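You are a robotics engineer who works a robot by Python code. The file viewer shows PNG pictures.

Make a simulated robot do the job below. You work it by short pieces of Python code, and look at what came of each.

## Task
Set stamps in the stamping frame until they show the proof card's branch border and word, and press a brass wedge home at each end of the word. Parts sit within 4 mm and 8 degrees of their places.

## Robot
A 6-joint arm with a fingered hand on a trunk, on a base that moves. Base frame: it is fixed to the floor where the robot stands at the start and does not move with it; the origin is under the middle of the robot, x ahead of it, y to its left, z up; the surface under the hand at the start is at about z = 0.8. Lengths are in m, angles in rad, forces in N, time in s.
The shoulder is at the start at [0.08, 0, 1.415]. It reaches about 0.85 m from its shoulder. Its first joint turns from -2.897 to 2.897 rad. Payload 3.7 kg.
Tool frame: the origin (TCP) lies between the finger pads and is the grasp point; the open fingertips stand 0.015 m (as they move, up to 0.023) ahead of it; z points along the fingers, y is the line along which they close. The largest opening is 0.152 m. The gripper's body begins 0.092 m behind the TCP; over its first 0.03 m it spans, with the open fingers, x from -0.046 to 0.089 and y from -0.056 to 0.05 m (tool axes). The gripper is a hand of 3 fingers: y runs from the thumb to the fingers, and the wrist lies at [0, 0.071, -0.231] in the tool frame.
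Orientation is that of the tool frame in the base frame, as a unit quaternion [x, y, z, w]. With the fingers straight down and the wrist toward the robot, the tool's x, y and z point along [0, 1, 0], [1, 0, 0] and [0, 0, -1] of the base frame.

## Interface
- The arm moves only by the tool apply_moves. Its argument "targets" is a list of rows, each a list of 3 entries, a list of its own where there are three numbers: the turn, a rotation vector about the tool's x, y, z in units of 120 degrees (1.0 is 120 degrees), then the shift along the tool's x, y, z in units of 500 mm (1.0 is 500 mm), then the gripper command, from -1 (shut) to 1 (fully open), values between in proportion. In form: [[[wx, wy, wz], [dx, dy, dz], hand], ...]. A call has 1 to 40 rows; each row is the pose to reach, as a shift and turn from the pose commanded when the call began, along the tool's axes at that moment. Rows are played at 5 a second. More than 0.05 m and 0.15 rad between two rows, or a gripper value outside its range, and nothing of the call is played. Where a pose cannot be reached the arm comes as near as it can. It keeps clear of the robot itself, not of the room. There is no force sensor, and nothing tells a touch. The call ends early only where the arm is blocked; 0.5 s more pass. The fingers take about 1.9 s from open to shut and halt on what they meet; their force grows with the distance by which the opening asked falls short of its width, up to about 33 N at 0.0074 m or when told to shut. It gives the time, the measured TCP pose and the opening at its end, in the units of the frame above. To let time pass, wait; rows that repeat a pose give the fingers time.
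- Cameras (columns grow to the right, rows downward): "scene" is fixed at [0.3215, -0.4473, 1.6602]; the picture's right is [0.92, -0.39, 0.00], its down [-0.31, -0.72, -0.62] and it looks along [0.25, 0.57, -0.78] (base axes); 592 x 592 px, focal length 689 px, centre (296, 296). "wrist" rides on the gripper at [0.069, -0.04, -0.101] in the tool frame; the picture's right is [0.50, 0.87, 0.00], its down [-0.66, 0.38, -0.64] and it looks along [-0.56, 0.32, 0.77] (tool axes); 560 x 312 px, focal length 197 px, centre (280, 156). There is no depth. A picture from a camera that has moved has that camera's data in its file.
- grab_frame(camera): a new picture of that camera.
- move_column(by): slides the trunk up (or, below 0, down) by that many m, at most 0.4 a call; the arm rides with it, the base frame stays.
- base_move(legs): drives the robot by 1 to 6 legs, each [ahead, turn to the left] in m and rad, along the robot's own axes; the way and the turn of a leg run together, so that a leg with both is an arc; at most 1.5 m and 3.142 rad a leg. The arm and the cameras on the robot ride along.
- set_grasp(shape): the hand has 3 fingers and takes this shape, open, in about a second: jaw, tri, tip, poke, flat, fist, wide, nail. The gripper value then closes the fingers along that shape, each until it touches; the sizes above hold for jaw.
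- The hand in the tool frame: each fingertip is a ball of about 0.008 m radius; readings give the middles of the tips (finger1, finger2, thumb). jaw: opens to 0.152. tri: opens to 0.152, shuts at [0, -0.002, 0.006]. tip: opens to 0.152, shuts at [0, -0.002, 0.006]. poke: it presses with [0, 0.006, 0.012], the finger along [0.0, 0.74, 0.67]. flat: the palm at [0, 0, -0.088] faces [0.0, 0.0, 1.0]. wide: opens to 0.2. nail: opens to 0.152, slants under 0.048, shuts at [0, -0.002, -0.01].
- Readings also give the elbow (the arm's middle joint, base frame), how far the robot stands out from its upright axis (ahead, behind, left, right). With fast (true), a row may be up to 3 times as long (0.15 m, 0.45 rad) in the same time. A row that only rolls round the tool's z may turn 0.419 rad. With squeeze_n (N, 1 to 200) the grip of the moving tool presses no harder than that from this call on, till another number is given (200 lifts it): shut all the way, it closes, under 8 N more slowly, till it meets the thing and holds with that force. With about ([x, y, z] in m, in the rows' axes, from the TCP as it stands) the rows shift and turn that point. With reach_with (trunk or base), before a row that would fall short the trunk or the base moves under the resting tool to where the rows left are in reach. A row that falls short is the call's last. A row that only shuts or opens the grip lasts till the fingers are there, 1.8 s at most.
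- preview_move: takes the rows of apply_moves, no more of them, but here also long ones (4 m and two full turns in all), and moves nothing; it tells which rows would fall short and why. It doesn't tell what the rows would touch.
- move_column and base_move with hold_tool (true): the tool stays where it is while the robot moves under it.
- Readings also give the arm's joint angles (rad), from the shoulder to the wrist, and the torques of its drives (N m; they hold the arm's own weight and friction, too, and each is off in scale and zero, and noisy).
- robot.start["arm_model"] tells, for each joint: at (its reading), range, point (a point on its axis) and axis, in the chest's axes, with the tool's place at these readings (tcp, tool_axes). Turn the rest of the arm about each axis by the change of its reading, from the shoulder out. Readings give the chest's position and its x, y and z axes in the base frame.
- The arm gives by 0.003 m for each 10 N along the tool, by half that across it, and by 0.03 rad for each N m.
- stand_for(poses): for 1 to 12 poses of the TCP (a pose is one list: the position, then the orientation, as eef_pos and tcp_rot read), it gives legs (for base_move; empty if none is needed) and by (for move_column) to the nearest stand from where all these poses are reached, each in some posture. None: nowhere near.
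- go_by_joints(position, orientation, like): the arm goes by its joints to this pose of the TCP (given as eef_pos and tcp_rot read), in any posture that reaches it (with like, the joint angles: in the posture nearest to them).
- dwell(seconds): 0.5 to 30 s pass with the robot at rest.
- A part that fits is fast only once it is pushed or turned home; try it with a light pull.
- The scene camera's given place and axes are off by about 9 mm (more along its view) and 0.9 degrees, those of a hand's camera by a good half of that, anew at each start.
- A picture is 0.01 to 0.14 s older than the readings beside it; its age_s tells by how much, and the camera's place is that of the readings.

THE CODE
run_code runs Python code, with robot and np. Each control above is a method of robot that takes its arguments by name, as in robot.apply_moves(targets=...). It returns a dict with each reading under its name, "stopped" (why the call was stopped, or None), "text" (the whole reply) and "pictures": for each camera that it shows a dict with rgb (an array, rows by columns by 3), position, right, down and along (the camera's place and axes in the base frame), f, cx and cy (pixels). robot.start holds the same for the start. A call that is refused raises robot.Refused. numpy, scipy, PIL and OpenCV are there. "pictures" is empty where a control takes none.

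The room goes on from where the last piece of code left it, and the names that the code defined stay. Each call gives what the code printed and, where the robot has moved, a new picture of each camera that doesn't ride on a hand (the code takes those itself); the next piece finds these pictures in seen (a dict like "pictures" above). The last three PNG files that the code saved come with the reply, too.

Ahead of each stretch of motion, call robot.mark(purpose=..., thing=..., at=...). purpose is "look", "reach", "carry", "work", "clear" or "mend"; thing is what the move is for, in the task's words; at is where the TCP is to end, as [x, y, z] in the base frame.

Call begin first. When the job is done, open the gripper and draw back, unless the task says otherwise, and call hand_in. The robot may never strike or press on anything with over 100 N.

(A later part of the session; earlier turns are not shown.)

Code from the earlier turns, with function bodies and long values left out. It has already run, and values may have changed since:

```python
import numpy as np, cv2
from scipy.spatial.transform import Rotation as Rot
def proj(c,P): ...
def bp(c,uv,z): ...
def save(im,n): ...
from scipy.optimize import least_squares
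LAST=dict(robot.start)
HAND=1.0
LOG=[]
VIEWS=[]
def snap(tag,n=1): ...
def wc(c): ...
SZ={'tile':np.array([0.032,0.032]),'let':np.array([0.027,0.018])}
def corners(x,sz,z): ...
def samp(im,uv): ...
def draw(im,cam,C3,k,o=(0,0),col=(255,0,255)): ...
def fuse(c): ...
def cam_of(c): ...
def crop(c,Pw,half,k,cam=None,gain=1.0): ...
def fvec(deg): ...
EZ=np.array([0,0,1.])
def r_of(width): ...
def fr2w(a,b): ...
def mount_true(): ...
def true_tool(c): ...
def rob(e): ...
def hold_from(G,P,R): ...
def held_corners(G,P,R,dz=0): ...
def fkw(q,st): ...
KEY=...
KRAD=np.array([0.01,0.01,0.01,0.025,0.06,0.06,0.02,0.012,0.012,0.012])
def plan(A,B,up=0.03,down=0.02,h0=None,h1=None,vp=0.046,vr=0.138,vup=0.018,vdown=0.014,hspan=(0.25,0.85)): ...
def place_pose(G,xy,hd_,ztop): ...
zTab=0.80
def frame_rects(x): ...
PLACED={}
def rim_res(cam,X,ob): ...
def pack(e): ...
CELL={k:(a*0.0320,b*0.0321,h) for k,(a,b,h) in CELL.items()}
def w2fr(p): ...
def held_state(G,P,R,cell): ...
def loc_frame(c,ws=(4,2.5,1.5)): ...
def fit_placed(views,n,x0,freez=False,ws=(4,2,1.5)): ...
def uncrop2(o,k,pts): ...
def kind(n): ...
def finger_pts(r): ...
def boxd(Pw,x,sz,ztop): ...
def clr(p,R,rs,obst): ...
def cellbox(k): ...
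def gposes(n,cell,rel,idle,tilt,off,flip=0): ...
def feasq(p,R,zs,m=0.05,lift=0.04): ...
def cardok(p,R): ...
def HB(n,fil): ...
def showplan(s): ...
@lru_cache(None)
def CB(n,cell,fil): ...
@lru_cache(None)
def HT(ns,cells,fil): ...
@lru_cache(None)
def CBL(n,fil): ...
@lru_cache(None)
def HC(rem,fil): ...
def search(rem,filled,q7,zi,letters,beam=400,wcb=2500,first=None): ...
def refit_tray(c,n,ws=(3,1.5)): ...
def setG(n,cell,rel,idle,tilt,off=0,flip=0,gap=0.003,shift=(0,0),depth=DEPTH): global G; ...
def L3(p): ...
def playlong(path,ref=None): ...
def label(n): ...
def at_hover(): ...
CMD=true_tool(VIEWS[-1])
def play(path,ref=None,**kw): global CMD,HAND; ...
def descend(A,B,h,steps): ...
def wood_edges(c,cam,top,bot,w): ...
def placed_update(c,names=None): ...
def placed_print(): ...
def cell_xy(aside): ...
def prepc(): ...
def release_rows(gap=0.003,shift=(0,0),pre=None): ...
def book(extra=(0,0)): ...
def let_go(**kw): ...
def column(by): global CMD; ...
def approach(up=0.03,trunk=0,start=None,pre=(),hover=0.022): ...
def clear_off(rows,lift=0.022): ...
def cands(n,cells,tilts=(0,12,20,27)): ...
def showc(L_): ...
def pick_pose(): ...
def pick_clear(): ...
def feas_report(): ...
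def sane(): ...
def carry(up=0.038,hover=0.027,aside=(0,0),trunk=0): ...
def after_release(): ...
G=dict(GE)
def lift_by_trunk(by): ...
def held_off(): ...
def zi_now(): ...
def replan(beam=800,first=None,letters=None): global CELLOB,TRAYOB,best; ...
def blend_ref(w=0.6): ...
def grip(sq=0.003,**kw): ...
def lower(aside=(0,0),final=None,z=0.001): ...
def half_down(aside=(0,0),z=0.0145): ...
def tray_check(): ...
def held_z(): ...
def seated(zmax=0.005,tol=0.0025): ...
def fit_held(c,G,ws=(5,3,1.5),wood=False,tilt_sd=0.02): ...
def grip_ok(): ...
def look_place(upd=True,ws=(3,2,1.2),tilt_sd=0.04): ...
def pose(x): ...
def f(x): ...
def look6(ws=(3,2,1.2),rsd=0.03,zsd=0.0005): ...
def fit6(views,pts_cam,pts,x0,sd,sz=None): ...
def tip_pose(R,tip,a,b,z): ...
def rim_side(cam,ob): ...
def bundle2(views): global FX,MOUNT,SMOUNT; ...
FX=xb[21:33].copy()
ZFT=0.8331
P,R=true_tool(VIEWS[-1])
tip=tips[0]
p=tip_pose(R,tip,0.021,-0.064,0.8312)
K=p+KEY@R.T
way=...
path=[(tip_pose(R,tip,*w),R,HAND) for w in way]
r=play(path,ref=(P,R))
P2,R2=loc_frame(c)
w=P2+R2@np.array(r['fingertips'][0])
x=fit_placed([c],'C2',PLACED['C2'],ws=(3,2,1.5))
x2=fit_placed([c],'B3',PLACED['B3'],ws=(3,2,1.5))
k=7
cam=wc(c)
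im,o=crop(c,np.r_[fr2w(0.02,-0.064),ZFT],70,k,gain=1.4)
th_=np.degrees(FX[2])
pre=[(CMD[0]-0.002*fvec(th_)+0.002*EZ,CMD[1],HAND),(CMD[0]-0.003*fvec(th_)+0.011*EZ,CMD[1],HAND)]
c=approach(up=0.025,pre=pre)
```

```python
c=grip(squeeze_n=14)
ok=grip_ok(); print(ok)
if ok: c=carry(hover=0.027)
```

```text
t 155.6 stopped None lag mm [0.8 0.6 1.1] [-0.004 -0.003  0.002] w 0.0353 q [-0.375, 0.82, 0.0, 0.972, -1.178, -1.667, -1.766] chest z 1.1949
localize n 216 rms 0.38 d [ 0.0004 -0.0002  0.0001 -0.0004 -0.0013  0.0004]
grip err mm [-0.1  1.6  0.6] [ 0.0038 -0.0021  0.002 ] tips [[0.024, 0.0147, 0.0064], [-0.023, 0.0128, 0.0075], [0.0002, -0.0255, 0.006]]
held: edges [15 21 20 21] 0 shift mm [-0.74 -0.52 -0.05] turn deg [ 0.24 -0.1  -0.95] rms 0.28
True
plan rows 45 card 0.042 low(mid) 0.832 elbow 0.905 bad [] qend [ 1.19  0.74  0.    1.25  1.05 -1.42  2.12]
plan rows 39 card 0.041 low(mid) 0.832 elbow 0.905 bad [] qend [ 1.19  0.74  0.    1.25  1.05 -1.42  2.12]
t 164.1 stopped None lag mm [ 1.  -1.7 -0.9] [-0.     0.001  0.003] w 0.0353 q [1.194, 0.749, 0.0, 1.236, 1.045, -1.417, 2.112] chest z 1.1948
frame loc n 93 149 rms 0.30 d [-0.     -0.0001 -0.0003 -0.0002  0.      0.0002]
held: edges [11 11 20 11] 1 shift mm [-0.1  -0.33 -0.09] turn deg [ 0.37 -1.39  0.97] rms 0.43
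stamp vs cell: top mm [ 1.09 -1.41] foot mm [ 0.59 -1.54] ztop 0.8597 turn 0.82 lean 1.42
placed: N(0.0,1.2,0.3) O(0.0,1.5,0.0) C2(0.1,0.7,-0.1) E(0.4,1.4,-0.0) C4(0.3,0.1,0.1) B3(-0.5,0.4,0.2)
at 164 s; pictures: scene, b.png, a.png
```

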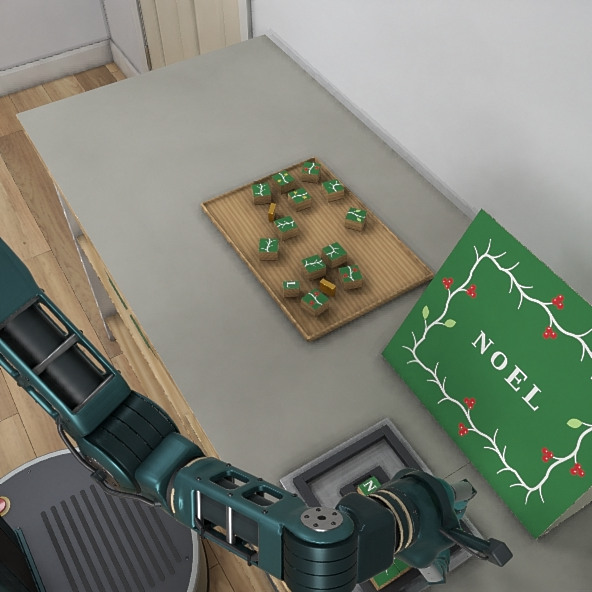

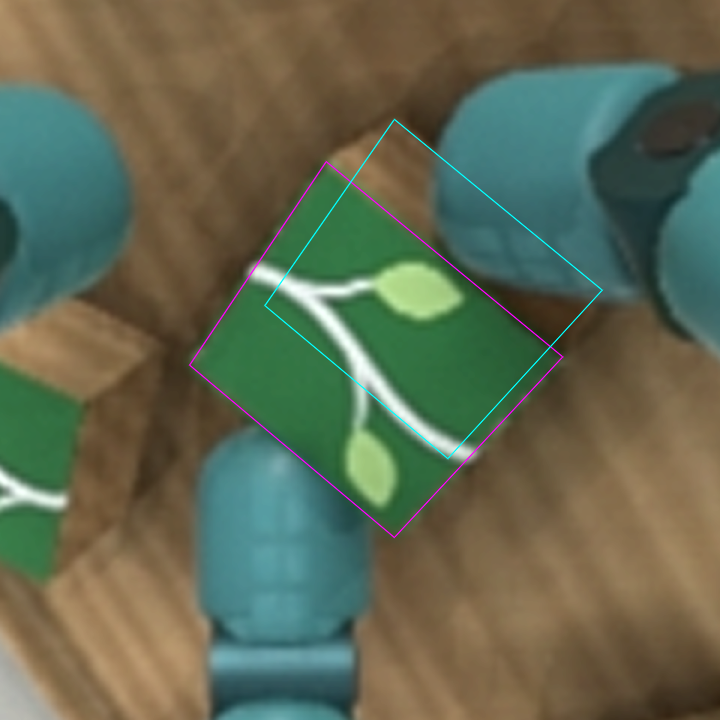

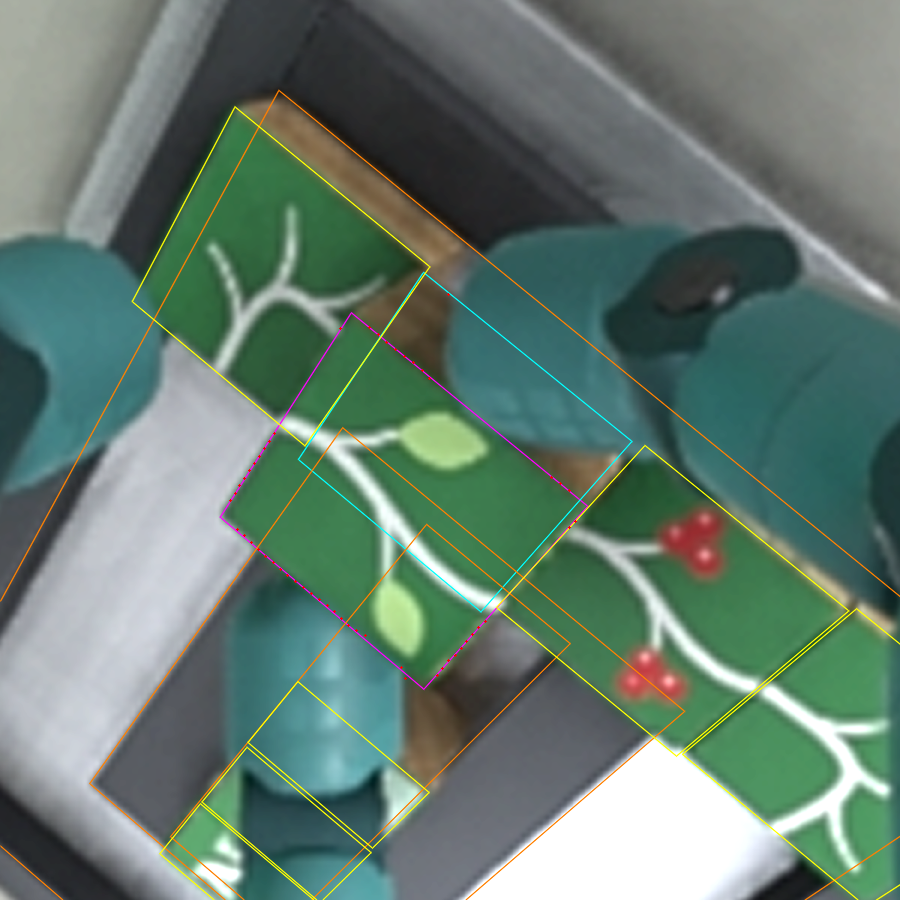

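```python
def step_to(z,aside=(0,0),fr=(0.35,0.8,1,1),w=1.0,six=False):
    """small move from the measured pose: sideways error gone by the second row"""
    P,R=true_tool(VIEWS[-1]); xy,hd_=cell_xy(aside); B=place_pose(G,xy,hd_,ZFT+z)
    ref=blend_ref(w); dz=P[2]-B[0][2]
    r=play([(B[0]+(1-s)*dz*EZ,B[1],HAND) for s in fr],ref=ref); G['H0']=G['H']
    return look_place(upd=False,ws=(2,1.2),tilt_sd=0.02)
c=step_to(0.0228,fr=(0.3,0.8,1),w=0.6)
```

```text
t 164.9 stopped None lag mm [-0.2 -2.2  1.9] [ 0.    -0.001 -0.005] w 0.035 q [1.203, 0.73, 0.0, 1.248, 1.068, -1.403, 2.107] chest z 1.1948
frame loc n 99 150 rms 0.26 d [-0.0001 -0.0002  0.0004  0.0012  0.      0.0004]
held: edges [11 11 20 11] 2 shift mm [-0.02 -0.01 -0.06] turn deg [ 0.19  0.13 -0.02] rms 0.39
stamp vs cell: top mm [-0.65 -0.34] foot mm [-0.61 -0.45] ztop 0.8573 turn 0.23 lean 0.33
placed: N(0.0,1.2,0.3) O(0.0,1.5,0.0) C2(0.1,0.7,-0.1) E(0.4,1.4,-0.0) C4(0.3,0.1,0.1) B3(-0.5,0.4,0.2)
at 165 s; pictures: scene, a.png
```

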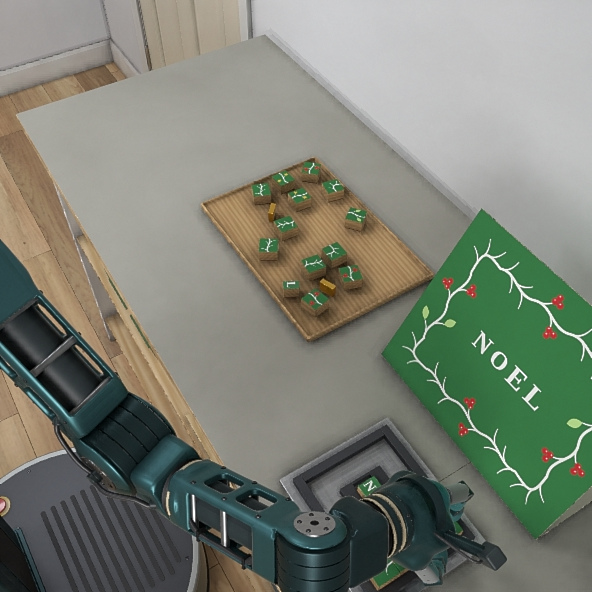

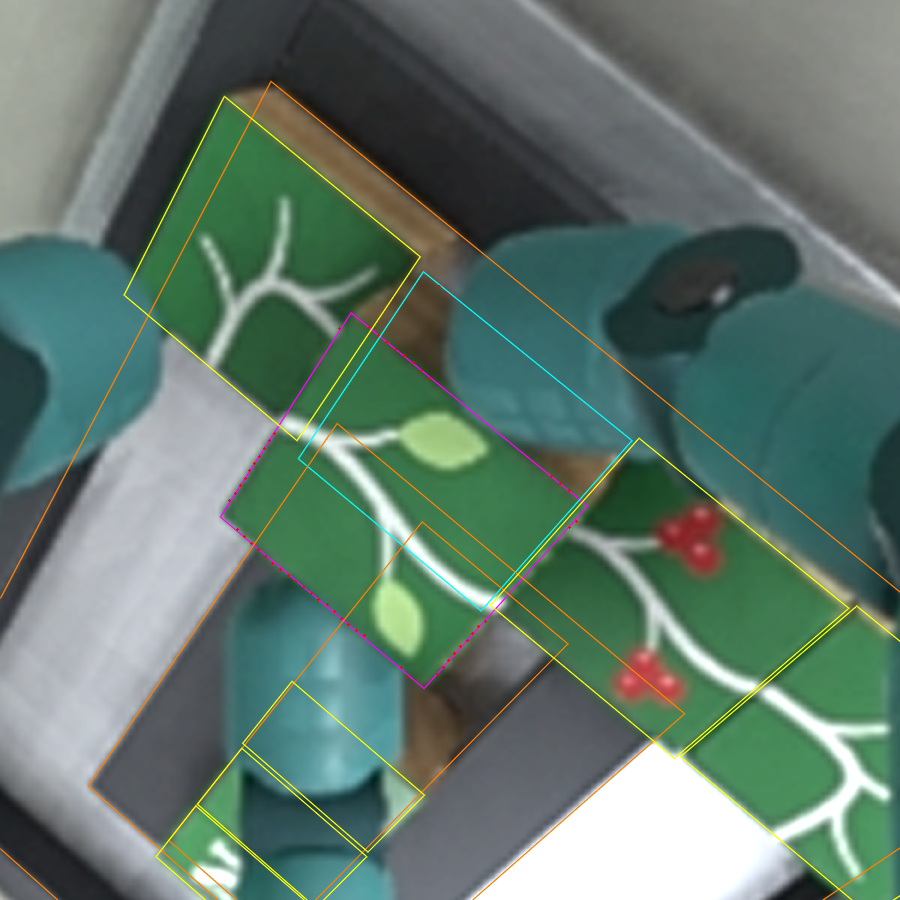

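```python
c=step_to(0.012,aside=(0.0002,0),fr=(0.05,0.3,0.7,1),w=1.0)
```

```text
t 166.2 stopped None lag mm [ 1.1  1.  -1.6] [ 0.001  0.006 -0.001] w 0.0366 q [1.199, 0.71, 0.0, 1.229, 1.07, -1.375, 2.08] chest z 1.1949
frame loc n 106 174 rms 0.23 d [-0.0001 -0.0001  0.0003  0.0007 -0.0006 -0.0003]
held: edges [12  8 21 14] 4 shift mm [ 0.23 -0.41  0.09] turn deg [-0.56  1.07  1.33] rms 0.68
stamp vs cell: top mm [0.47 1.26] foot mm [0.88 1.39] ztop 0.8427 turn 1.09 lean 1.17
placed: N(0.0,1.2,0.3) O(0.0,1.5,0.0) C2(0.1,0.7,-0.1) E(0.4,1.4,-0.0) C4(0.3,0.1,0.1) B3(-0.5,0.4,0.2)
at 166 s; pictures: scene, a.png
```

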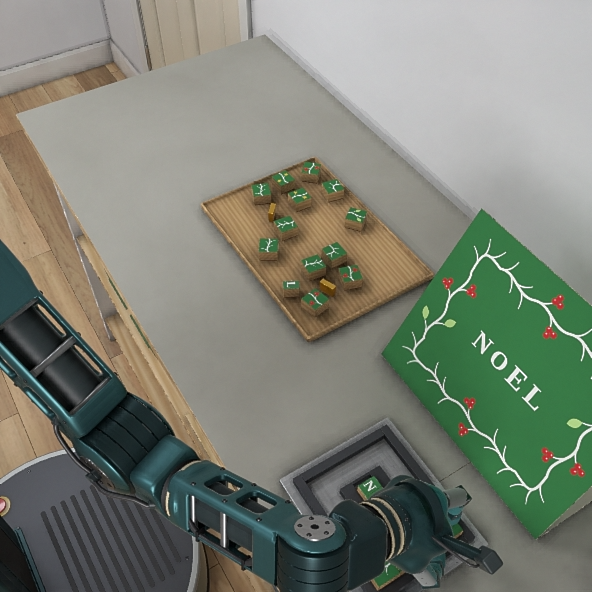

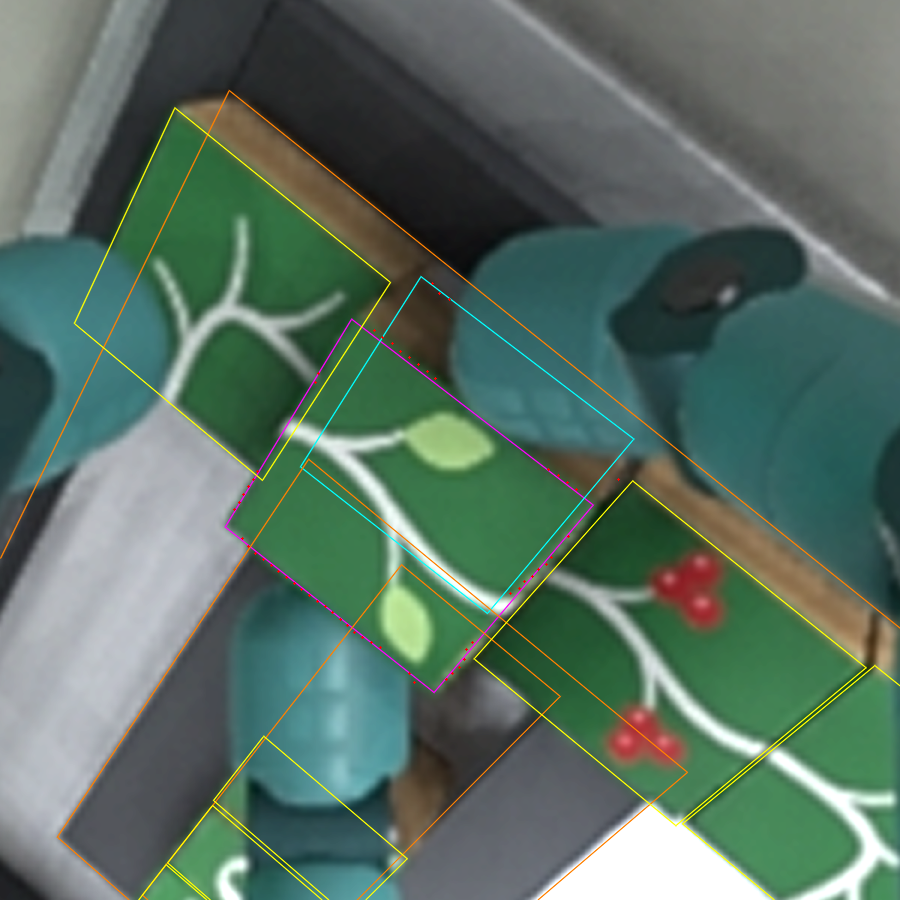

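```python
Pa,Ra=true_tool(VIEWS[-1]); pos_a=VIEWS[-1]['position'].copy()
rr=robot.grab_frame(camera='wrist'); print(rr['text'][:1500]); print({k:v for k,v in rr['pictures']['wrist'].items() if k!='rgb'})
print(LAST['text'][:1200])
c=look_place(upd=False,ws=(2,1.2),tilt_sd=0.02); Pb,Rb=true_tool(c); print('moved',((Pb-Pa)*1e3).round(2),Rot.from_matrix(Rb@Ra.T).as_rotvec().round(4))
print(np.abs(VIEWS[-1]['rgb'].astype(int)-VIEWS[-2]['rgb']).mean())
```

```text
taken
{'position': array([ 0.5751, -0.2942,  0.9586]), 'right': array([-0.6846, -0.5984, -0.4162]), 'down': array([-0.7289,  0.5581,  0.3965]), 'along': array([-0.005 ,  0.5748, -0.8182]), 'f': 197.3, 'cx': 280.0, 'cy': 156.0, 'age_s': 0.045}
clock: 166.2
eef_pos: [0.5788, -0.2206, 0.8511]
tcp_rot: [0.732, -0.636, 0.155, -0.189]
grip_width: 0.0366
shape: jaw
fingertips: [[0.0222, 0.0131, 0.0064], [-0.0232, 0.0129, 0.0051], [0.0002, -0.0255, 0.006]]
joint angles: [1.199, 0.71, 0.0, 1.229, 1.07, -1.375, 2.08]
joint torques: [-0.7, 14.62, -0.54, 4.82, 0.78, 0.25, -0.2]
elbow: [0.2787, -0.0255, 0.9573]
joints allow a turn about the tool's z of: [0.698, -1.222]
trunk travel left (down, up): [-0.556, 0.284]
robot x, y, heading: [0.0732, 0.1744, 0.167]
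stands out: [0.479, 0.268, 0.304, 0.57]
chest position: [0.0707, 0.1722, 1.1949]
chest axes: [[0.9862, 0.1656, 0.0], [-0.1656, 0.9862, 0.0002], [0.0, -0.0003, 1.0]]
frame loc n 106 175 rms 0.22 d [-0.0001 -0.0002  0.0003  0.0006 -0.0006 -0.0003]
held: edges [13  8 21 14] 3 shift mm [ 0.23 -0.41  0.1 ] turn deg [-0.53  1.16  1.34] rms 0.67
stamp vs cell: top mm [0.46 1.26] foot mm [0.9  1.39] ztop 0.8427 turn 1.09 lean 1.25
placed: N(0.0,1.2,0.3) O(0.0,1.5,0.0) C2(0.1,0.7,-0.1) E(0.4,1.4,-0.0) C4(0.3,0.1,0.1) B3(-0.5,0.4,0.2)
moved [-0.  0. -0.] [ 0.      0.0001 -0.    ]
1.3521462912087912
at 166 s; pictures: a.png
```

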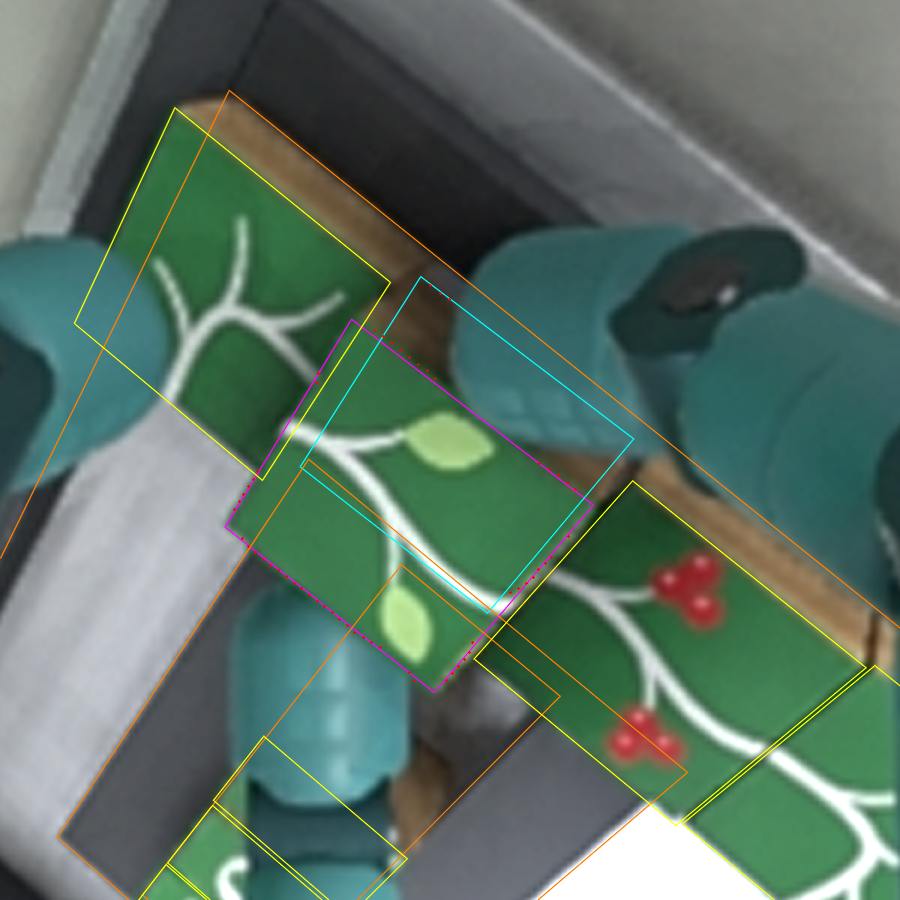

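```python
print([l_['fingertips'] for l_ in LOG[-4:]],[l_['grip_width'] for l_ in LOG[-4:]])
c=step_to(0.0078,aside=(0.0002,0),fr=(0,0.1,0.7,1,1,1),w=1.0)
```

```text
[[[0.024, 0.0147, 0.0064], [-0.023, 0.0128, 0.0075], [0.0002, -0.0255, 0.006]], [[0.0222, 0.0131, 0.0064], [-0.0217, 0.0128, 0.0058], [0.0002, -0.0255, 0.006]], [[0.0222, 0.0131, 0.0064], [-0.0217, 0.0128, 0.0058], [0.0002, -0.0255, 0.006]], [[0.0222, 0.0131, 0.0064], [-0.0232, 0.0129, 0.0051], [0.0002, -0.0255, 0.006]]] [0.0353, 0.0353, 0.035, 0.0366]
t 167.7 stopped None lag mm [0.6 1.  0.2] [ 0.004 -0.004  0.002] w 0.0351 q [1.192, 0.714, 0.0, 1.232, 1.04, -1.368, 2.101] chest z 1.1948
frame loc n 106 171 rms 0.21 d [ 0.     -0.0002 -0.0001 -0.     -0.0003  0.0003]
held: edges [12  7 22  9] 2 shift mm [-0.22  0.55 -0.  ] turn deg [-0.36 -0.11 -0.77] rms 0.53
stamp vs cell: top mm [ 0.37 -0.57] foot mm [ 0.39 -0.27] ztop 0.8420 turn -0.65 lean 0.81
placed: N(0.0,1.2,0.3) O(0.0,1.5,0.0) C2(0.1,0.7,-0.1) E(0.4,1.4,-0.0) C4(0.3,0.1,0.1) B3(-0.5,0.4,0.2)
at 168 s; pictures: scene, a.png
```

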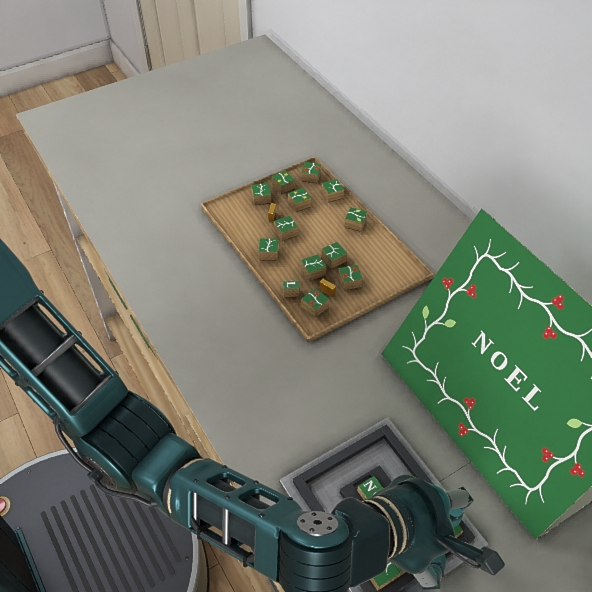

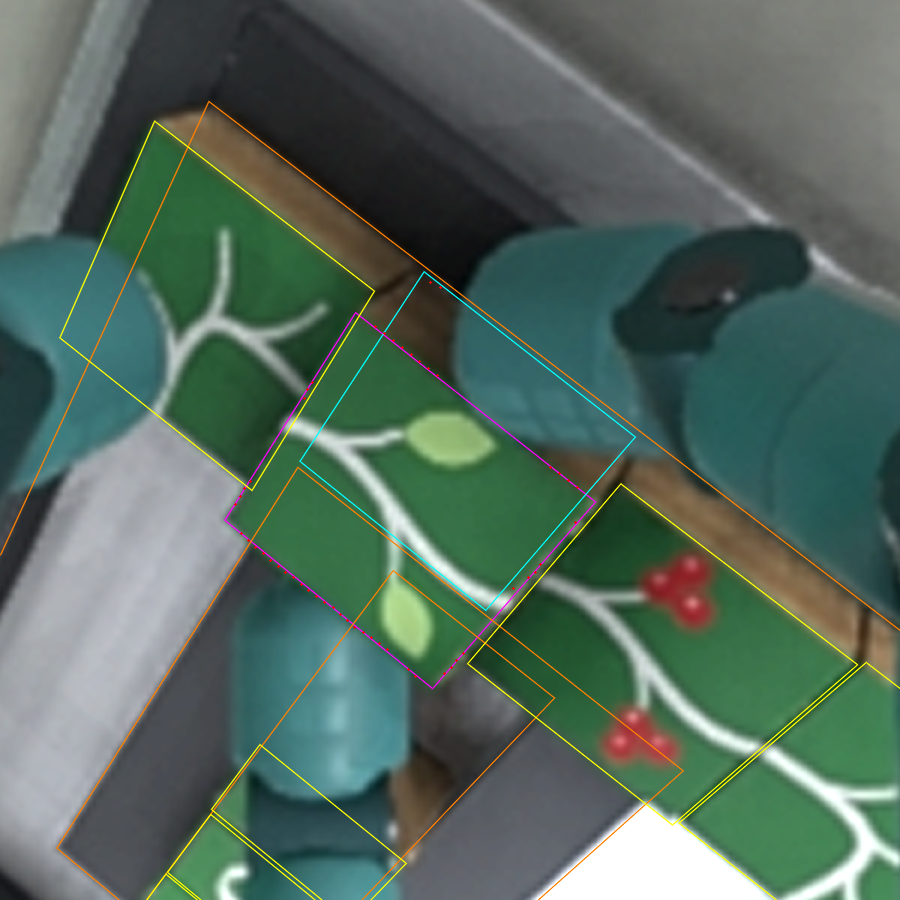

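```python
def sink(z=0.0008,dab=(0,0),fr=(0.2,0.55,0.9,1,1)):
    """straight down from the commanded pose, by the measured height; dab: small sideways trim"""
    dz=held_z()-ZFT-z; th=np.degrees(FX[2]); d=dab[0]*fvec(th)+dab[1]*fvec(th+90)
    r=play([(CMD[0]+d-s*dz*EZ,CMD[1],HAND) for s in fr]); G['H0']=G['H']; print('torques',r['joint torques'],'tips',r['fingertips'])
    return look_place(upd=False,ws=(2,1.2),tilt_sd=0.02)
c=sink(dab=(0,0.0002)); print(seated())
```

```text
t 169.0 stopped None lag mm [ 1.5 -1.8  0.7] [ 0.003 -0.     0.001] w 0.0358 q [1.192, 0.707, 0.0, 1.218, 1.044, -1.356, 2.082] chest z 1.1949
torques [-0.36, 13.42, -0.7, 3.62, 0.49, 0.12, -0.2] tips [[0.0222, 0.0131, 0.0064], [-0.0228, 0.0132, 0.0066], [0.0002, -0.0255, 0.006]]
frame loc n 115 198 rms 0.24 d [-0.0004  0.0005  0.0004 -0.001  -0.0006 -0.0006]
held: edges [10  0 20 15] 0 shift mm [-0.1  -0.45 -0.06] turn deg [ 0.37 -0.19  0.31] rms 0.43
stamp vs cell: top mm [0.87 0.14] foot mm [0.83 0.27] ztop 0.8349 turn -0.34 lean 0.38
placed: N(0.0,1.2,0.3) O(0.0,1.5,0.0) C2(0.1,0.7,-0.1) E(0.4,1.4,-0.0) C4(0.3,0.1,0.1) B3(-0.5,0.4,0.2)
True
at 169 s; pictures: scene, a.png
```

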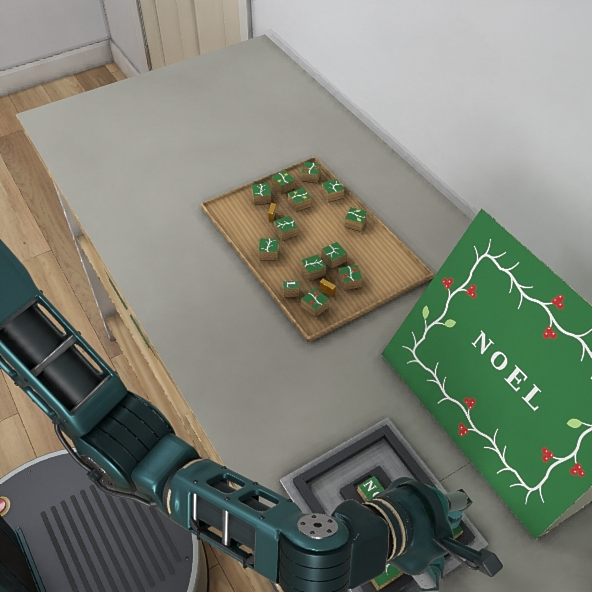

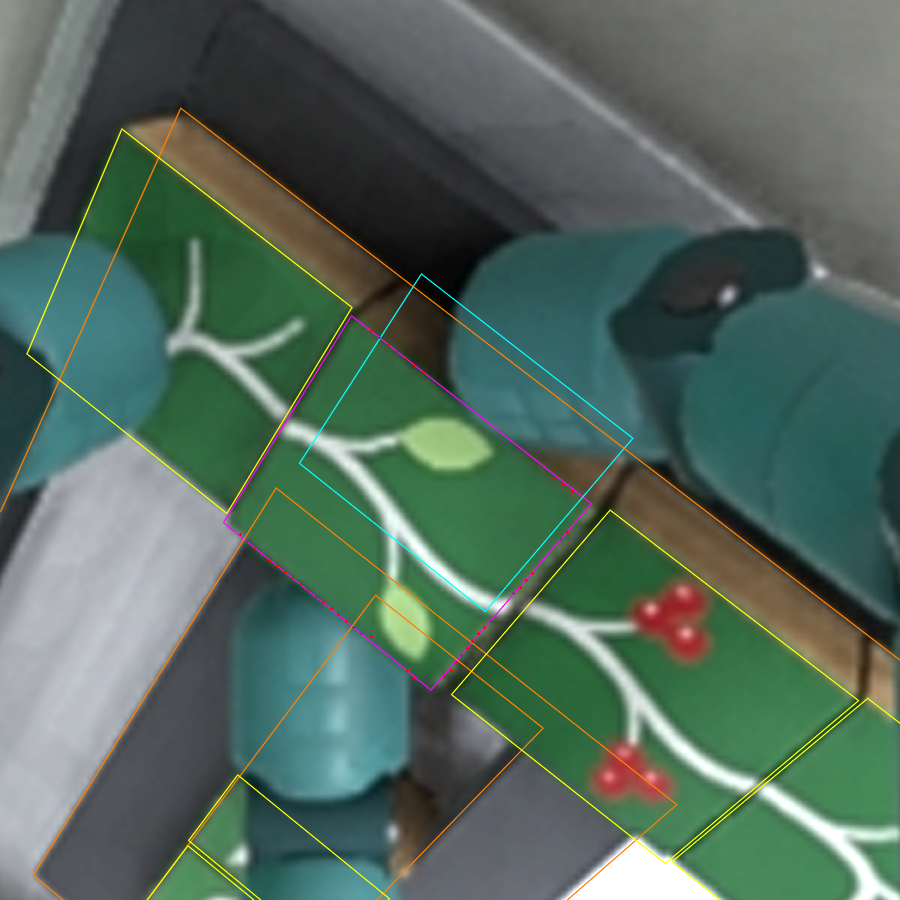

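```python
def leave(gap=0.0025,shift=(0,0),pre=None,rise=(0.004,)):
    rows=release_rows(gap=gap,shift=shift,pre=pre); book(pre or (0,0))
    robot.mark(purpose='clear',thing=label(G['n']),at=L3(rows[-1][0]+0.02*EZ))
    p,R,h=rows[-1]; r=play(rows+[(p+z*EZ,R,h) for z in(0.004,0.012,0.019)]); assert r['stopped'] is None
    return after_release()
c=leave(gap=0.002)
ok=abs(w2fr(PLACED['F2'])-CELL['R1'][:2]).max()<0.002
if ok:
    setG('L','cL',270,'f1',27,depth=0.0045); tray_check(); feas_report()
```

```text
t 170.6 stopped None lag mm [-0.  -0.3  0.8] [-0.    -0.     0.001] w 0.0432 q [1.192, 0.721, 0.0, 1.262, 1.033, -1.388, 2.133] chest z 1.1948
frame loc n 119 210 rms 0.26 d [-0.0001  0.0002  0.      0.0008 -0.0002  0.001 ]
F2 at frame mm [ 14.84 -63.69] turn 0.39 z 0.8331 edges [[19, 0, 4, 16]] rms 0.28
placed: N(-0.1,1.1,0.3) O(0.0,1.5,0.0) C2(0.2,0.5,-0.0) E(0.4,1.4,-0.0) C4(0.3,0.3,0.0) B3(-0.5,0.3,0.2) F2(-0.9,0.2,0.4)
not fully seen in place: {}
pick 0 ([-0.12, 0.5, 0.0, 1.79, -0.4, -1.8, 2.91], True, [0.13, 0.793, 0.912])
pick 0.04 ([-0.12, 0.57, 0.0, 1.84, -0.41, -1.91, 2.86], True, [0.14, 0.833, 0.926])
place 0 ([0.93, 0.62, 0.0, 1.59, 0.42, -1.75, 1.73], True, [0.099, 0.8, 0.937])
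place 0.04 ([0.93, 0.68, 0.0, 1.64, 0.43, -1.85, 1.78], True, [0.119, 0.84, 0.951])
tray {'P3': 3.9} frame {'E': 3.1, 'B3': 4.7, 'F2': 4.7}
at 171 s; pictures: scene, b.png
```

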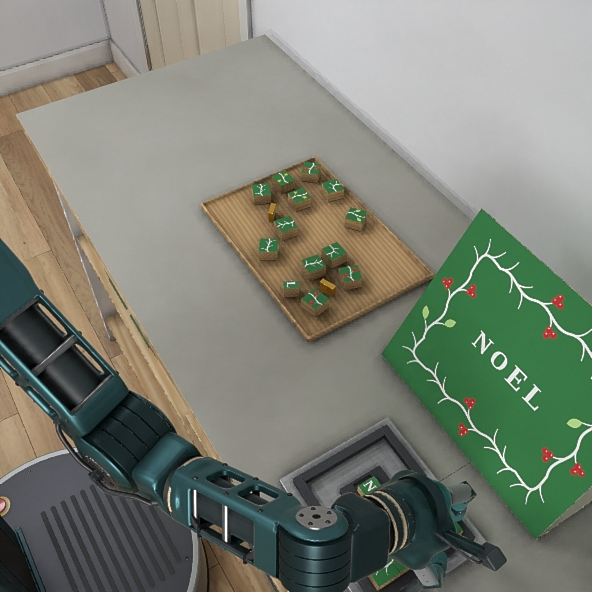

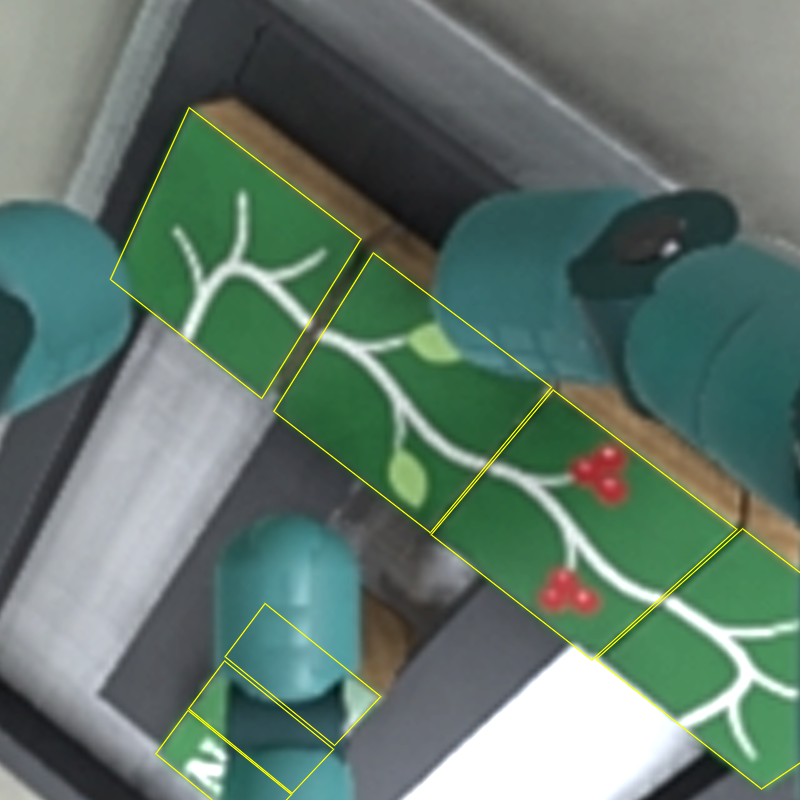

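```python
_plan0=plan
def plan(A,B,**kw):
    path,bad=_plan0(A,B,**kw)
    return path+[path[-1]],bad      # the last row lets the arm run out
G['depth']=0.005
c=approach(up=0.008); print(sane(),pick_clear())
```

```text
plan rows 14 card 0.044 low(mid) 0.830 elbow 0.919 bad [] qend [-0.12  0.53  0.    1.82 -0.4  -1.86  2.88]
t 173.9 stopped None lag mm [-0.3 -1.6 -1.2] [-0.005  0.     0.001] w 0.0398 q [-0.11, 0.529, 0.0, 1.819, -0.403, -1.862, 2.885] chest z 1.1948
localize n 187 rms 0.36 d [ 0.0002  0.0003  0.0004 -0.002   0.001  -0.0008]
L refit mm [ 0.04 -0.08] deg 0.23 edges [15 14 20  0] rms 0.41
hover offset mm [-0.9 -0.9 20.4] rot [ 0.0002  0.0049 -0.0026]
True {'P3': 3.6}
at 174 s; pictures: scene, a.png
```

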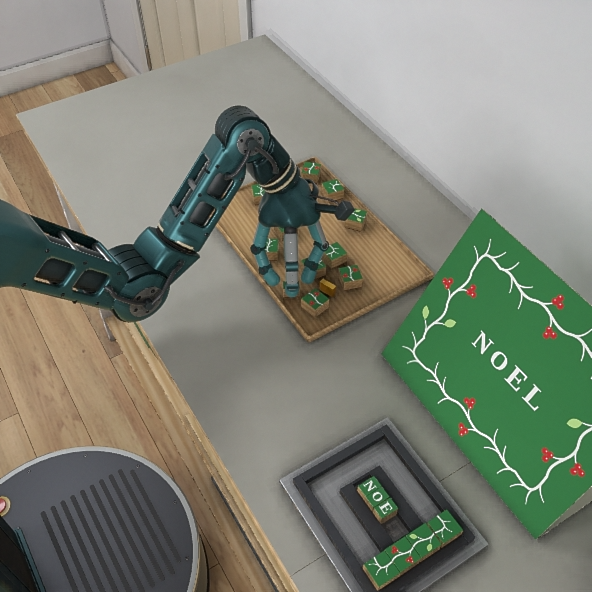

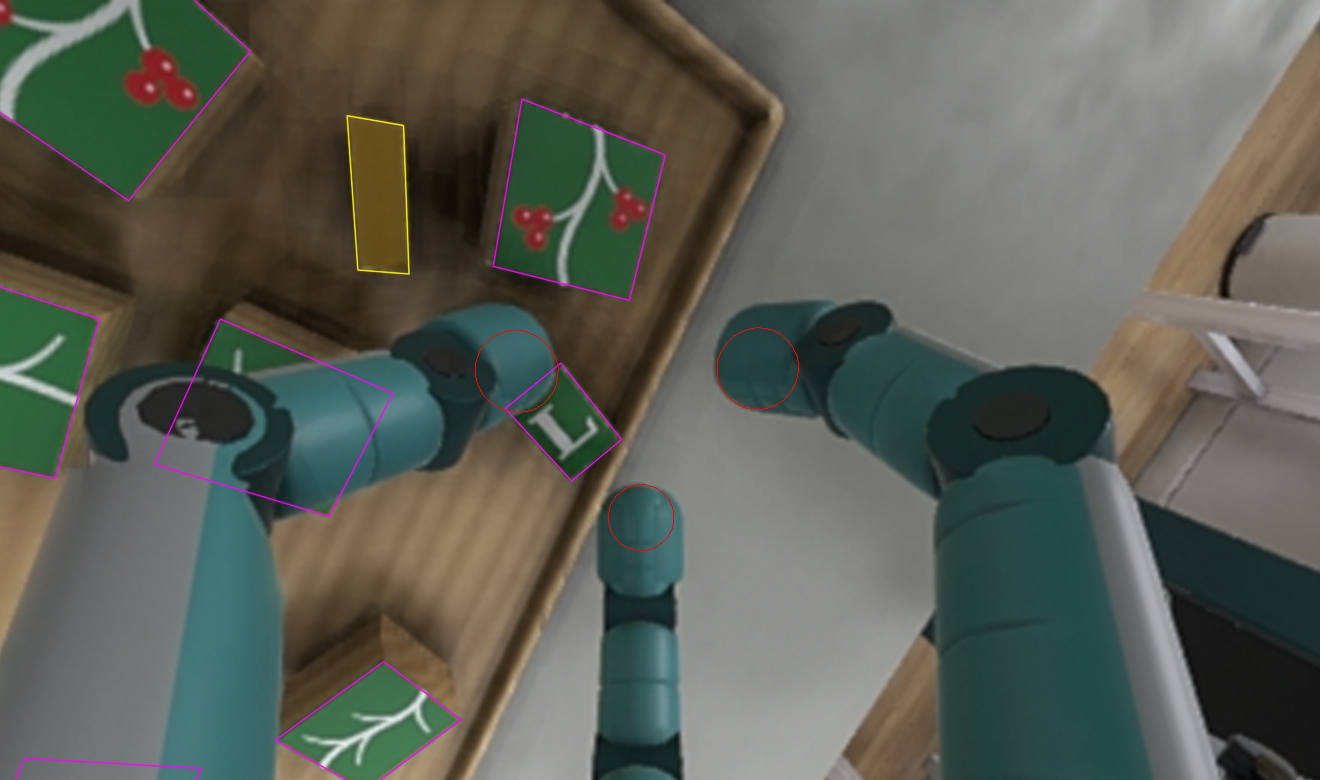

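```python
sc=dict(robot.grab_frame(camera='scene')['pictures']['scene'],scene=True)
cam=wc(c)
for z in (0.812,0.815,0.818):
    Pw=bp(cam,np.array([60+776/3,108/3]),z); print(z,Pw.round(4),proj(cam_of(sc),np.array([Pw]).reshape(-1,3)).round(1))
im=cv2.resize(sc['rgb'][315:355,285:335],None,fx=16,fy=16,interpolation=cv2.INTER_CUBIC); save(im,'a.png')
gp,gR=pick_pose(); Pw=gp+finger_pts(r_of(0.032))@gR.T; print(Pw[[0,10,20]].round(4))
for z in (0.813,0.816):
    A_=bp(cam,np.array([60+770/3,110/3]),z); B_=bp(cam,np.array([60+465/3,775/3]),z); d=(B_-A_)[:2]; d/=np.linalg.norm(d); print(z,[round(float(np.cross(d,(p-A_)[:2]))*1e3,1) for p in Pw[[0,10,20]]])
```

```text
0.812 [0.574  0.1246 0.812 ] [[309.6 336.4]]
0.815 [0.5754 0.1261 0.815 ] [[310.  334.3]]
0.818 [0.5768 0.1275 0.818 ] [[310.5 332.1]]
[[0.5714 0.1848 0.8413]
 [0.5612 0.2277 0.8225]
 [0.6064 0.2117 0.8225]]
0.813 [-5.6, -2.6, -44.6]
0.816 [-4.0, -1.1, -43.0]
at 174 s; pictures: a.png
```

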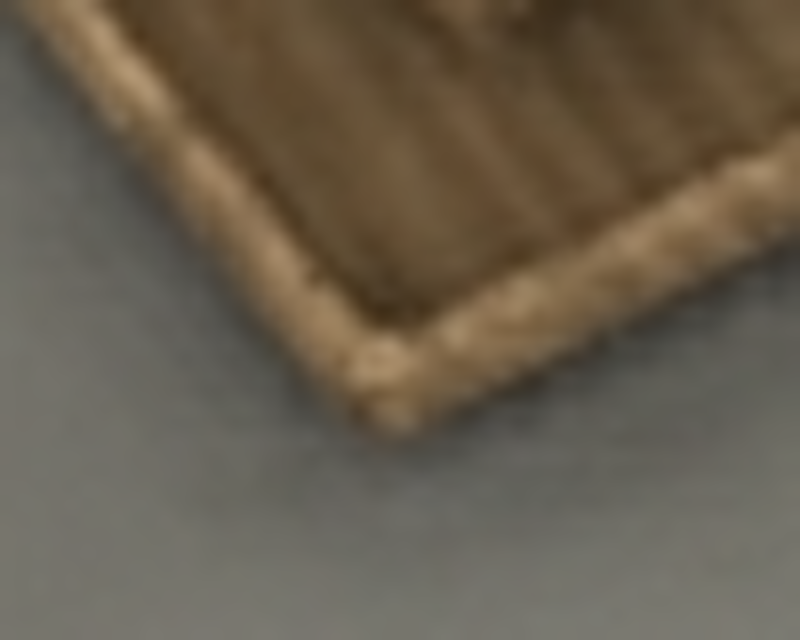

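```python
G['depth']=0.0042
c=grip(squeeze_n=10)
ok=grip_ok(); print(ok)
if ok: c=carry(hover=0.027,aside=(0,0))
```

```text
t 176.5 stopped None lag mm [-0.   1.3  0.9] [-0.005 -0.    -0.003] w 0.0286 q [-0.112, 0.499, 0.0, 1.789, -0.393, -1.805, 2.902] chest z 1.1948
localize n 142 rms 0.38 d [ 0.0002 -0.001   0.0003 -0.0019  0.0004 -0.0009]
grip err mm [0.5 0.5 1. ] [0.0013 0.0037 0.0028] tips [[0.0139, 0.0081, 0.0044], [-0.0197, 0.0109, 0.0055], [-0.0001, -0.0225, 0.0055]]
held: edges [16 16 21  0] 0 shift mm [-0.26 -0.74  0.04] turn deg [-0.32  0.02  0.4 ] rms 0.39
True
plan rows 14 card 0.047 low(mid) 0.835 elbow 0.913 bad [] qend [ 0.93  0.66  0.    1.62  0.43 -1.82  1.77]
t 180.0 stopped None lag mm [-0.2  0.   0.7] [-0.001  0.001 -0.001] w 0.0286 q [0.929, 0.66, 0.0, 1.614, 0.424, -1.815, 1.773] chest z 1.1948
frame loc n 133 294 rms 0.38 d [-0.0007 -0.0004 -0.0003 -0.0006 -0.0002 -0.0005]
held: edges [11 16 19  2] 0 shift mm [0.19 0.13 0.03] turn deg [ 0.88  0.09 -2.04] rms 0.55
stamp vs cell: top mm [0.92 1.04] foot mm [0.88 1.37] ztop 0.8599 turn -1.97 lean 0.90
placed: N(-0.2,1.2,0.4) O(-0.2,1.6,-0.0) C2(0.1,0.6,0.0) E(0.2,1.4,-0.0) C4(-0.1,0.1,0.1) B3(-0.5,0.2,0.3) F2(-0.7,0.3,0.3)
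at 180 s; pictures: scene, b.png, a.png
```

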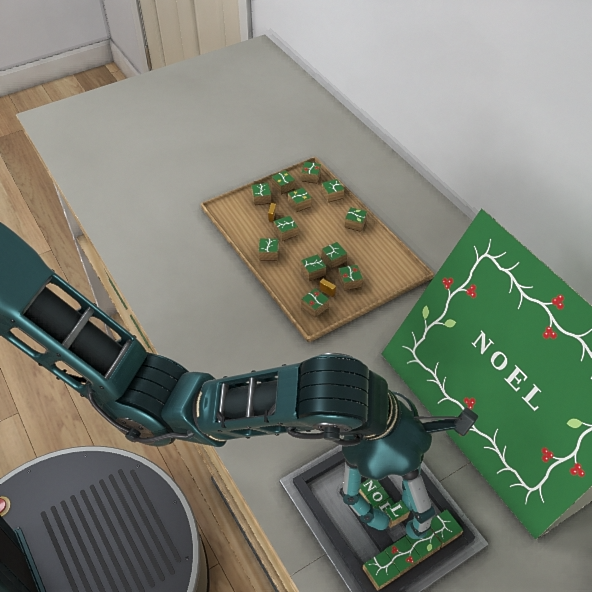

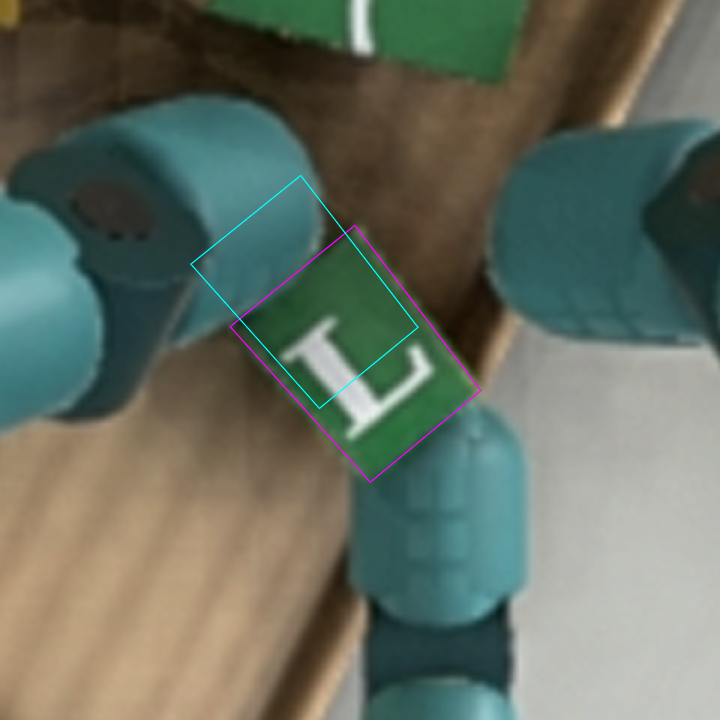

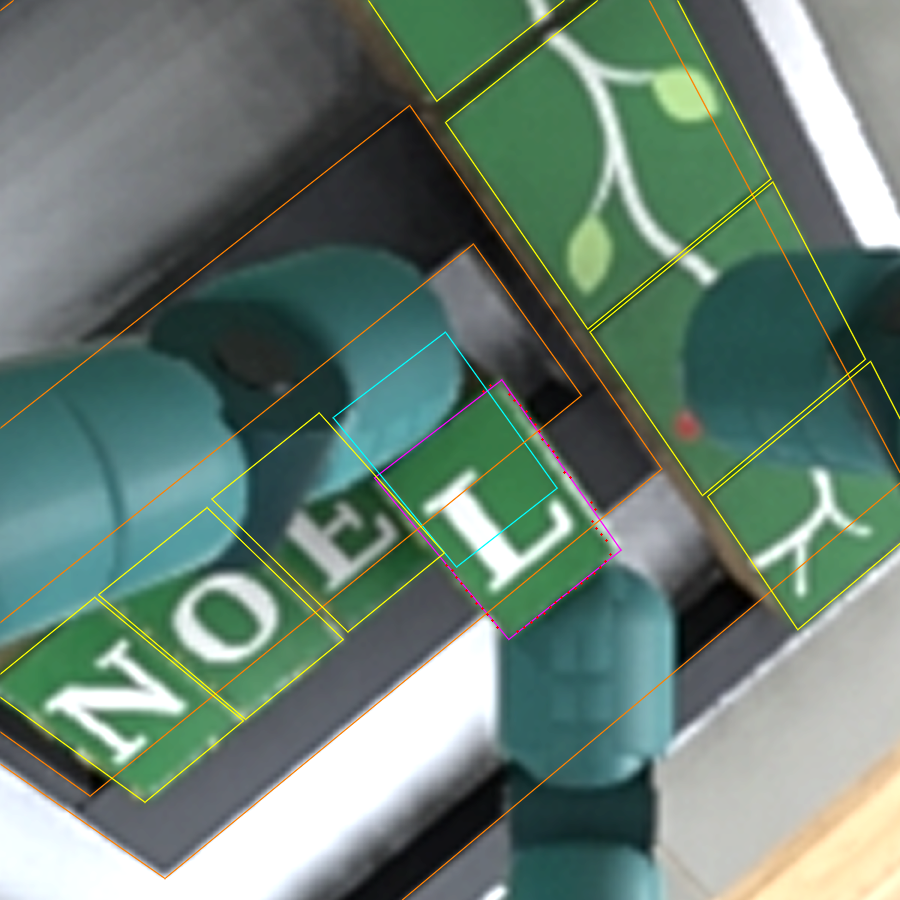

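```python
def toolcam(c):
    mp,mr=mount_true(); return dict(position=mp,right=mr[:,0],down=mr[:,1],along=mr[:,2],f=c['f'],cx=c['cx'],cy=c['cy'])
def glyph_img(c):
    im=c['rgb'].astype(np.float32); lum=im[...,0]*0.6+im[...,2]*0.4
    return cv2.GaussianBlur(np.log(lum+12),(0,0),0.7)
def track_held(c,tilt_sd=0.03,verbose=True):
    """pose in the hand from the printed pattern, against the picture taken at the grip"""
    c0,(p0,R0_)=G['ref']; cam=toolcam(c); sz=SZ[kind(G['n'])]; pv=G['pv']
    u,v=np.meshgrid(np.arange(-sz[0]/2+0.002,sz[0]/2-0.00199,0.0005),np.arange(-sz[1]/2+0.0018,sz[1]/2-0.00179,0.0005)); loc=np.c_[u.ravel(),v.ravel(),0*u.ravel()]
    I0=glyph_img(c0); I1=glyph_img(c); uv0=proj(cam,p0+loc@R0_.T); a=samp(I0,uv0)
    sd=np.array([0.012,0.012,0.06]); sd[0 if G['rel']%180 else 1]=tilt_sd
    def pose(x):
        Rd=Rot.from_rotvec(R0_@x[3:6]).as_matrix(); return pv+Rd@(p0-pv)+R0_@x[:3],Rd@R0_
    def f(x,I1_,a_):
        p_,R_=pose(x); b=samp(I1_,proj(cam,p_+loc@R_.T))
        A=np.c_[a_,np.ones(len(a_)),loc[:,:2]*50,(loc[:,:2]*50)**2,loc[:,0]*loc[:,1]*2500]; r=b-A@np.linalg.lstsq(A,b,rcond=None)[0]
        return np.r_[rob(r/0.12)*0.5,x[:2]/0.002,x[2]/0.0004,x[3:]/sd]
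    x=np.zeros(6)
    for s_ in (2.0,1.0,0):
        J1=cv2.GaussianBlur(I1,(0,0),s_) if s_ else I1; a_=samp(cv2.GaussianBlur(I0,(0,0),s_),uv0) if s_ else a
        s=least_squares(f,x,args=(J1,a_),x_scale=[0.001]*3+[0.05]*3,diff_step=None,jac='3-point'); x=s.x
    if verbose: print('pattern: shift mm',(x[:3]*1e3).round(2),'turn deg',np.degrees(x[3:]).round(2),'rms %.2f'%np.sqrt(np.mean(s.fun**2)))
    return pose(x)
cg=[v for v in VIEWS if v['tag']=='L grip'][-1]
G['ref']=(cg,G['H0'])
H=track_held(VIEWS[-1]); G['H']=H; held_state(G,*true_tool(VIEWS[-1]),'cL')
# the same on the leaf stamp, as a test
GL=G; cg2=[v for v in VIEWS if v['tag']=='F2 grip'][-1]
G=dict(n='F2',cell='R1',rel=180,idle='th',tilt=27); hold_from(G,*true_tool(cg2)); G['H0']=G['H']; G['H']=fit_held(cg2,G); G['ref']=(cg2,G['H'])
for v in VIEWS:
    if v['tag']=='F2 place': G['H']=track_held(v); held_state(G,*true_tool(v),'R1')
G=GL
```

```text
pattern: shift mm [ 0.45  0.11 -0.01] turn deg [-0.27  0.31 -0.8 ] rms 0.16
stamp vs cell: top mm [1.22 1.07] foot mm [1.1  0.98] ztop 0.8599 turn -0.73 lean 0.42
held: edges [15 21 20 21] 0 shift mm [-0.74 -0.52 -0.05] turn deg [ 0.24 -0.1  -0.95] rms 0.28
pattern: shift mm [-0.33 -0.32 -0.16] turn deg [0.6  0.62 0.07] rms 0.11
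stamp vs cell: top mm [ 1.21 -1.44] foot mm [ 1.44 -1.65] ztop 0.8597 turn -0.07 lean 0.87
pattern: shift mm [-0.35 -0.34 -0.2 ] turn deg [ 0.58  0.66 -0.05] rms 0.11
stamp vs cell: top mm [-0.53 -0.38] foot mm [ 0.22 -0.5 ] ztop 0.8574 turn -0.77 lean 2.06
pattern: shift mm [-0.02 -0.47  0.21] turn deg [-0.58 -0.31  1.3 ] rms 0.12
stamp vs cell: top mm [0.6  0.91] foot mm [0.97 1.25] ztop 0.8430 turn 0.11 lean 1.37
pattern: shift mm [-0.02 -0.47  0.21] turn deg [-0.57 -0.37  1.33] rms 0.12
stamp vs cell: top mm [0.6  0.91] foot mm [0.95 1.25] ztop 0.8430 turn 0.14 lean 1.31
pattern: shift mm [-0.28 -0.2  -0.02] turn deg [-0.08  0.58  0.79] rms 0.11
stamp vs cell: top mm [ 0.47 -0.59] foot mm [ 0.78 -0.4 ] ztop 0.8421 turn -1.39 lean 0.99
pattern: shift mm [-0.16 -0.79 -0.21] turn deg [0.67 0.41 0.88] rms 0.12
stamp vs cell: top mm [0.78 0.28] foot mm [1.02 0.16] ztop 0.8348 turn -1.29 lean 0.74
at 180 s; pictures: none, as the robot has not moved
```

```python
def look_place(upd=True,ws=(3,2,1.2),tilt_sd=0.03):
    c=fuse(snap(G['n']+' place',2)); P,R=loc_frame(c); flat=G['idle']=='f2' and G['tilt']>10
    if G['n'][0]!='W':
        G['H0']=G['ref'][1]; G['H']=fit_held(c,G,ws=(3,2,1.2),wood=not flat,tilt_sd=0.006 if flat else 0.03); print('  (outline)',end=' '); held_state(G,P,R,G['cell'])
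        G['H']=track_held(c,tilt_sd=0.01 if flat else tilt_sd)
    held_state(G,P,R,G['cell'])
    if upd: placed_update(c); placed_print()
    C=held_corners(G,P,R); k=6; im,o=crop(c,held_corners(G,P,R,-0.02).mean(0),65,k,gain=1.4); cam=wc(c)
    draw(im,cam,C,k,o); draw(im,cam,held_corners(G,P,R,-0.0203),k,o,(0,255,255))
    for Cf in frame_rects(FX)[:3]: draw(im,cam,Cf,k,o,(255,128,0))
    for n,x in PLACED.items(): draw(im,cam,corners(x,SZ[kind(n)],ZFT),k,o,(255,255,0))
    save(im,'a.png'); return c
_grip0=grip
def grip(**kw):
    c=_grip0(**kw); G['ref']=(c,G['H']); return c
c=step_to(0.012,aside=(0,-0.0005),fr=(0.1,0.45,0.85,1,1,1),w=1.0)
```

```text
t 181.2 stopped None lag mm [ 0.1 -1.3 -1.2] [-0.001 -0.005  0.004] w 0.0287 q [0.941, 0.642, 0.0, 1.583, 0.436, -1.778, 1.744] chest z 1.1948
frame loc n 109 272 rms 0.32 d [-0.     -0.0002  0.0001  0.0004  0.0003  0.0001]
held: edges [23 16 19  2] 0 shift mm [0.1  0.13 0.05] turn deg [ 0.3   0.02 -1.87] rms 0.46
  (outline) stamp vs cell: top mm [-0.77 -1.92] foot mm [-0.68 -1.64] ztop 0.8445 turn -1.37 lean 0.80
pattern: shift mm [ 0.22  0.1  -0.14] turn deg [ 0.12 -0.07 -1.03] rms 0.16
stamp vs cell: top mm [-0.63 -1.95] foot mm [-0.52 -1.73] ztop 0.8443 turn -0.54 lean 0.67
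at 181 s; pictures: scene, a.png
```

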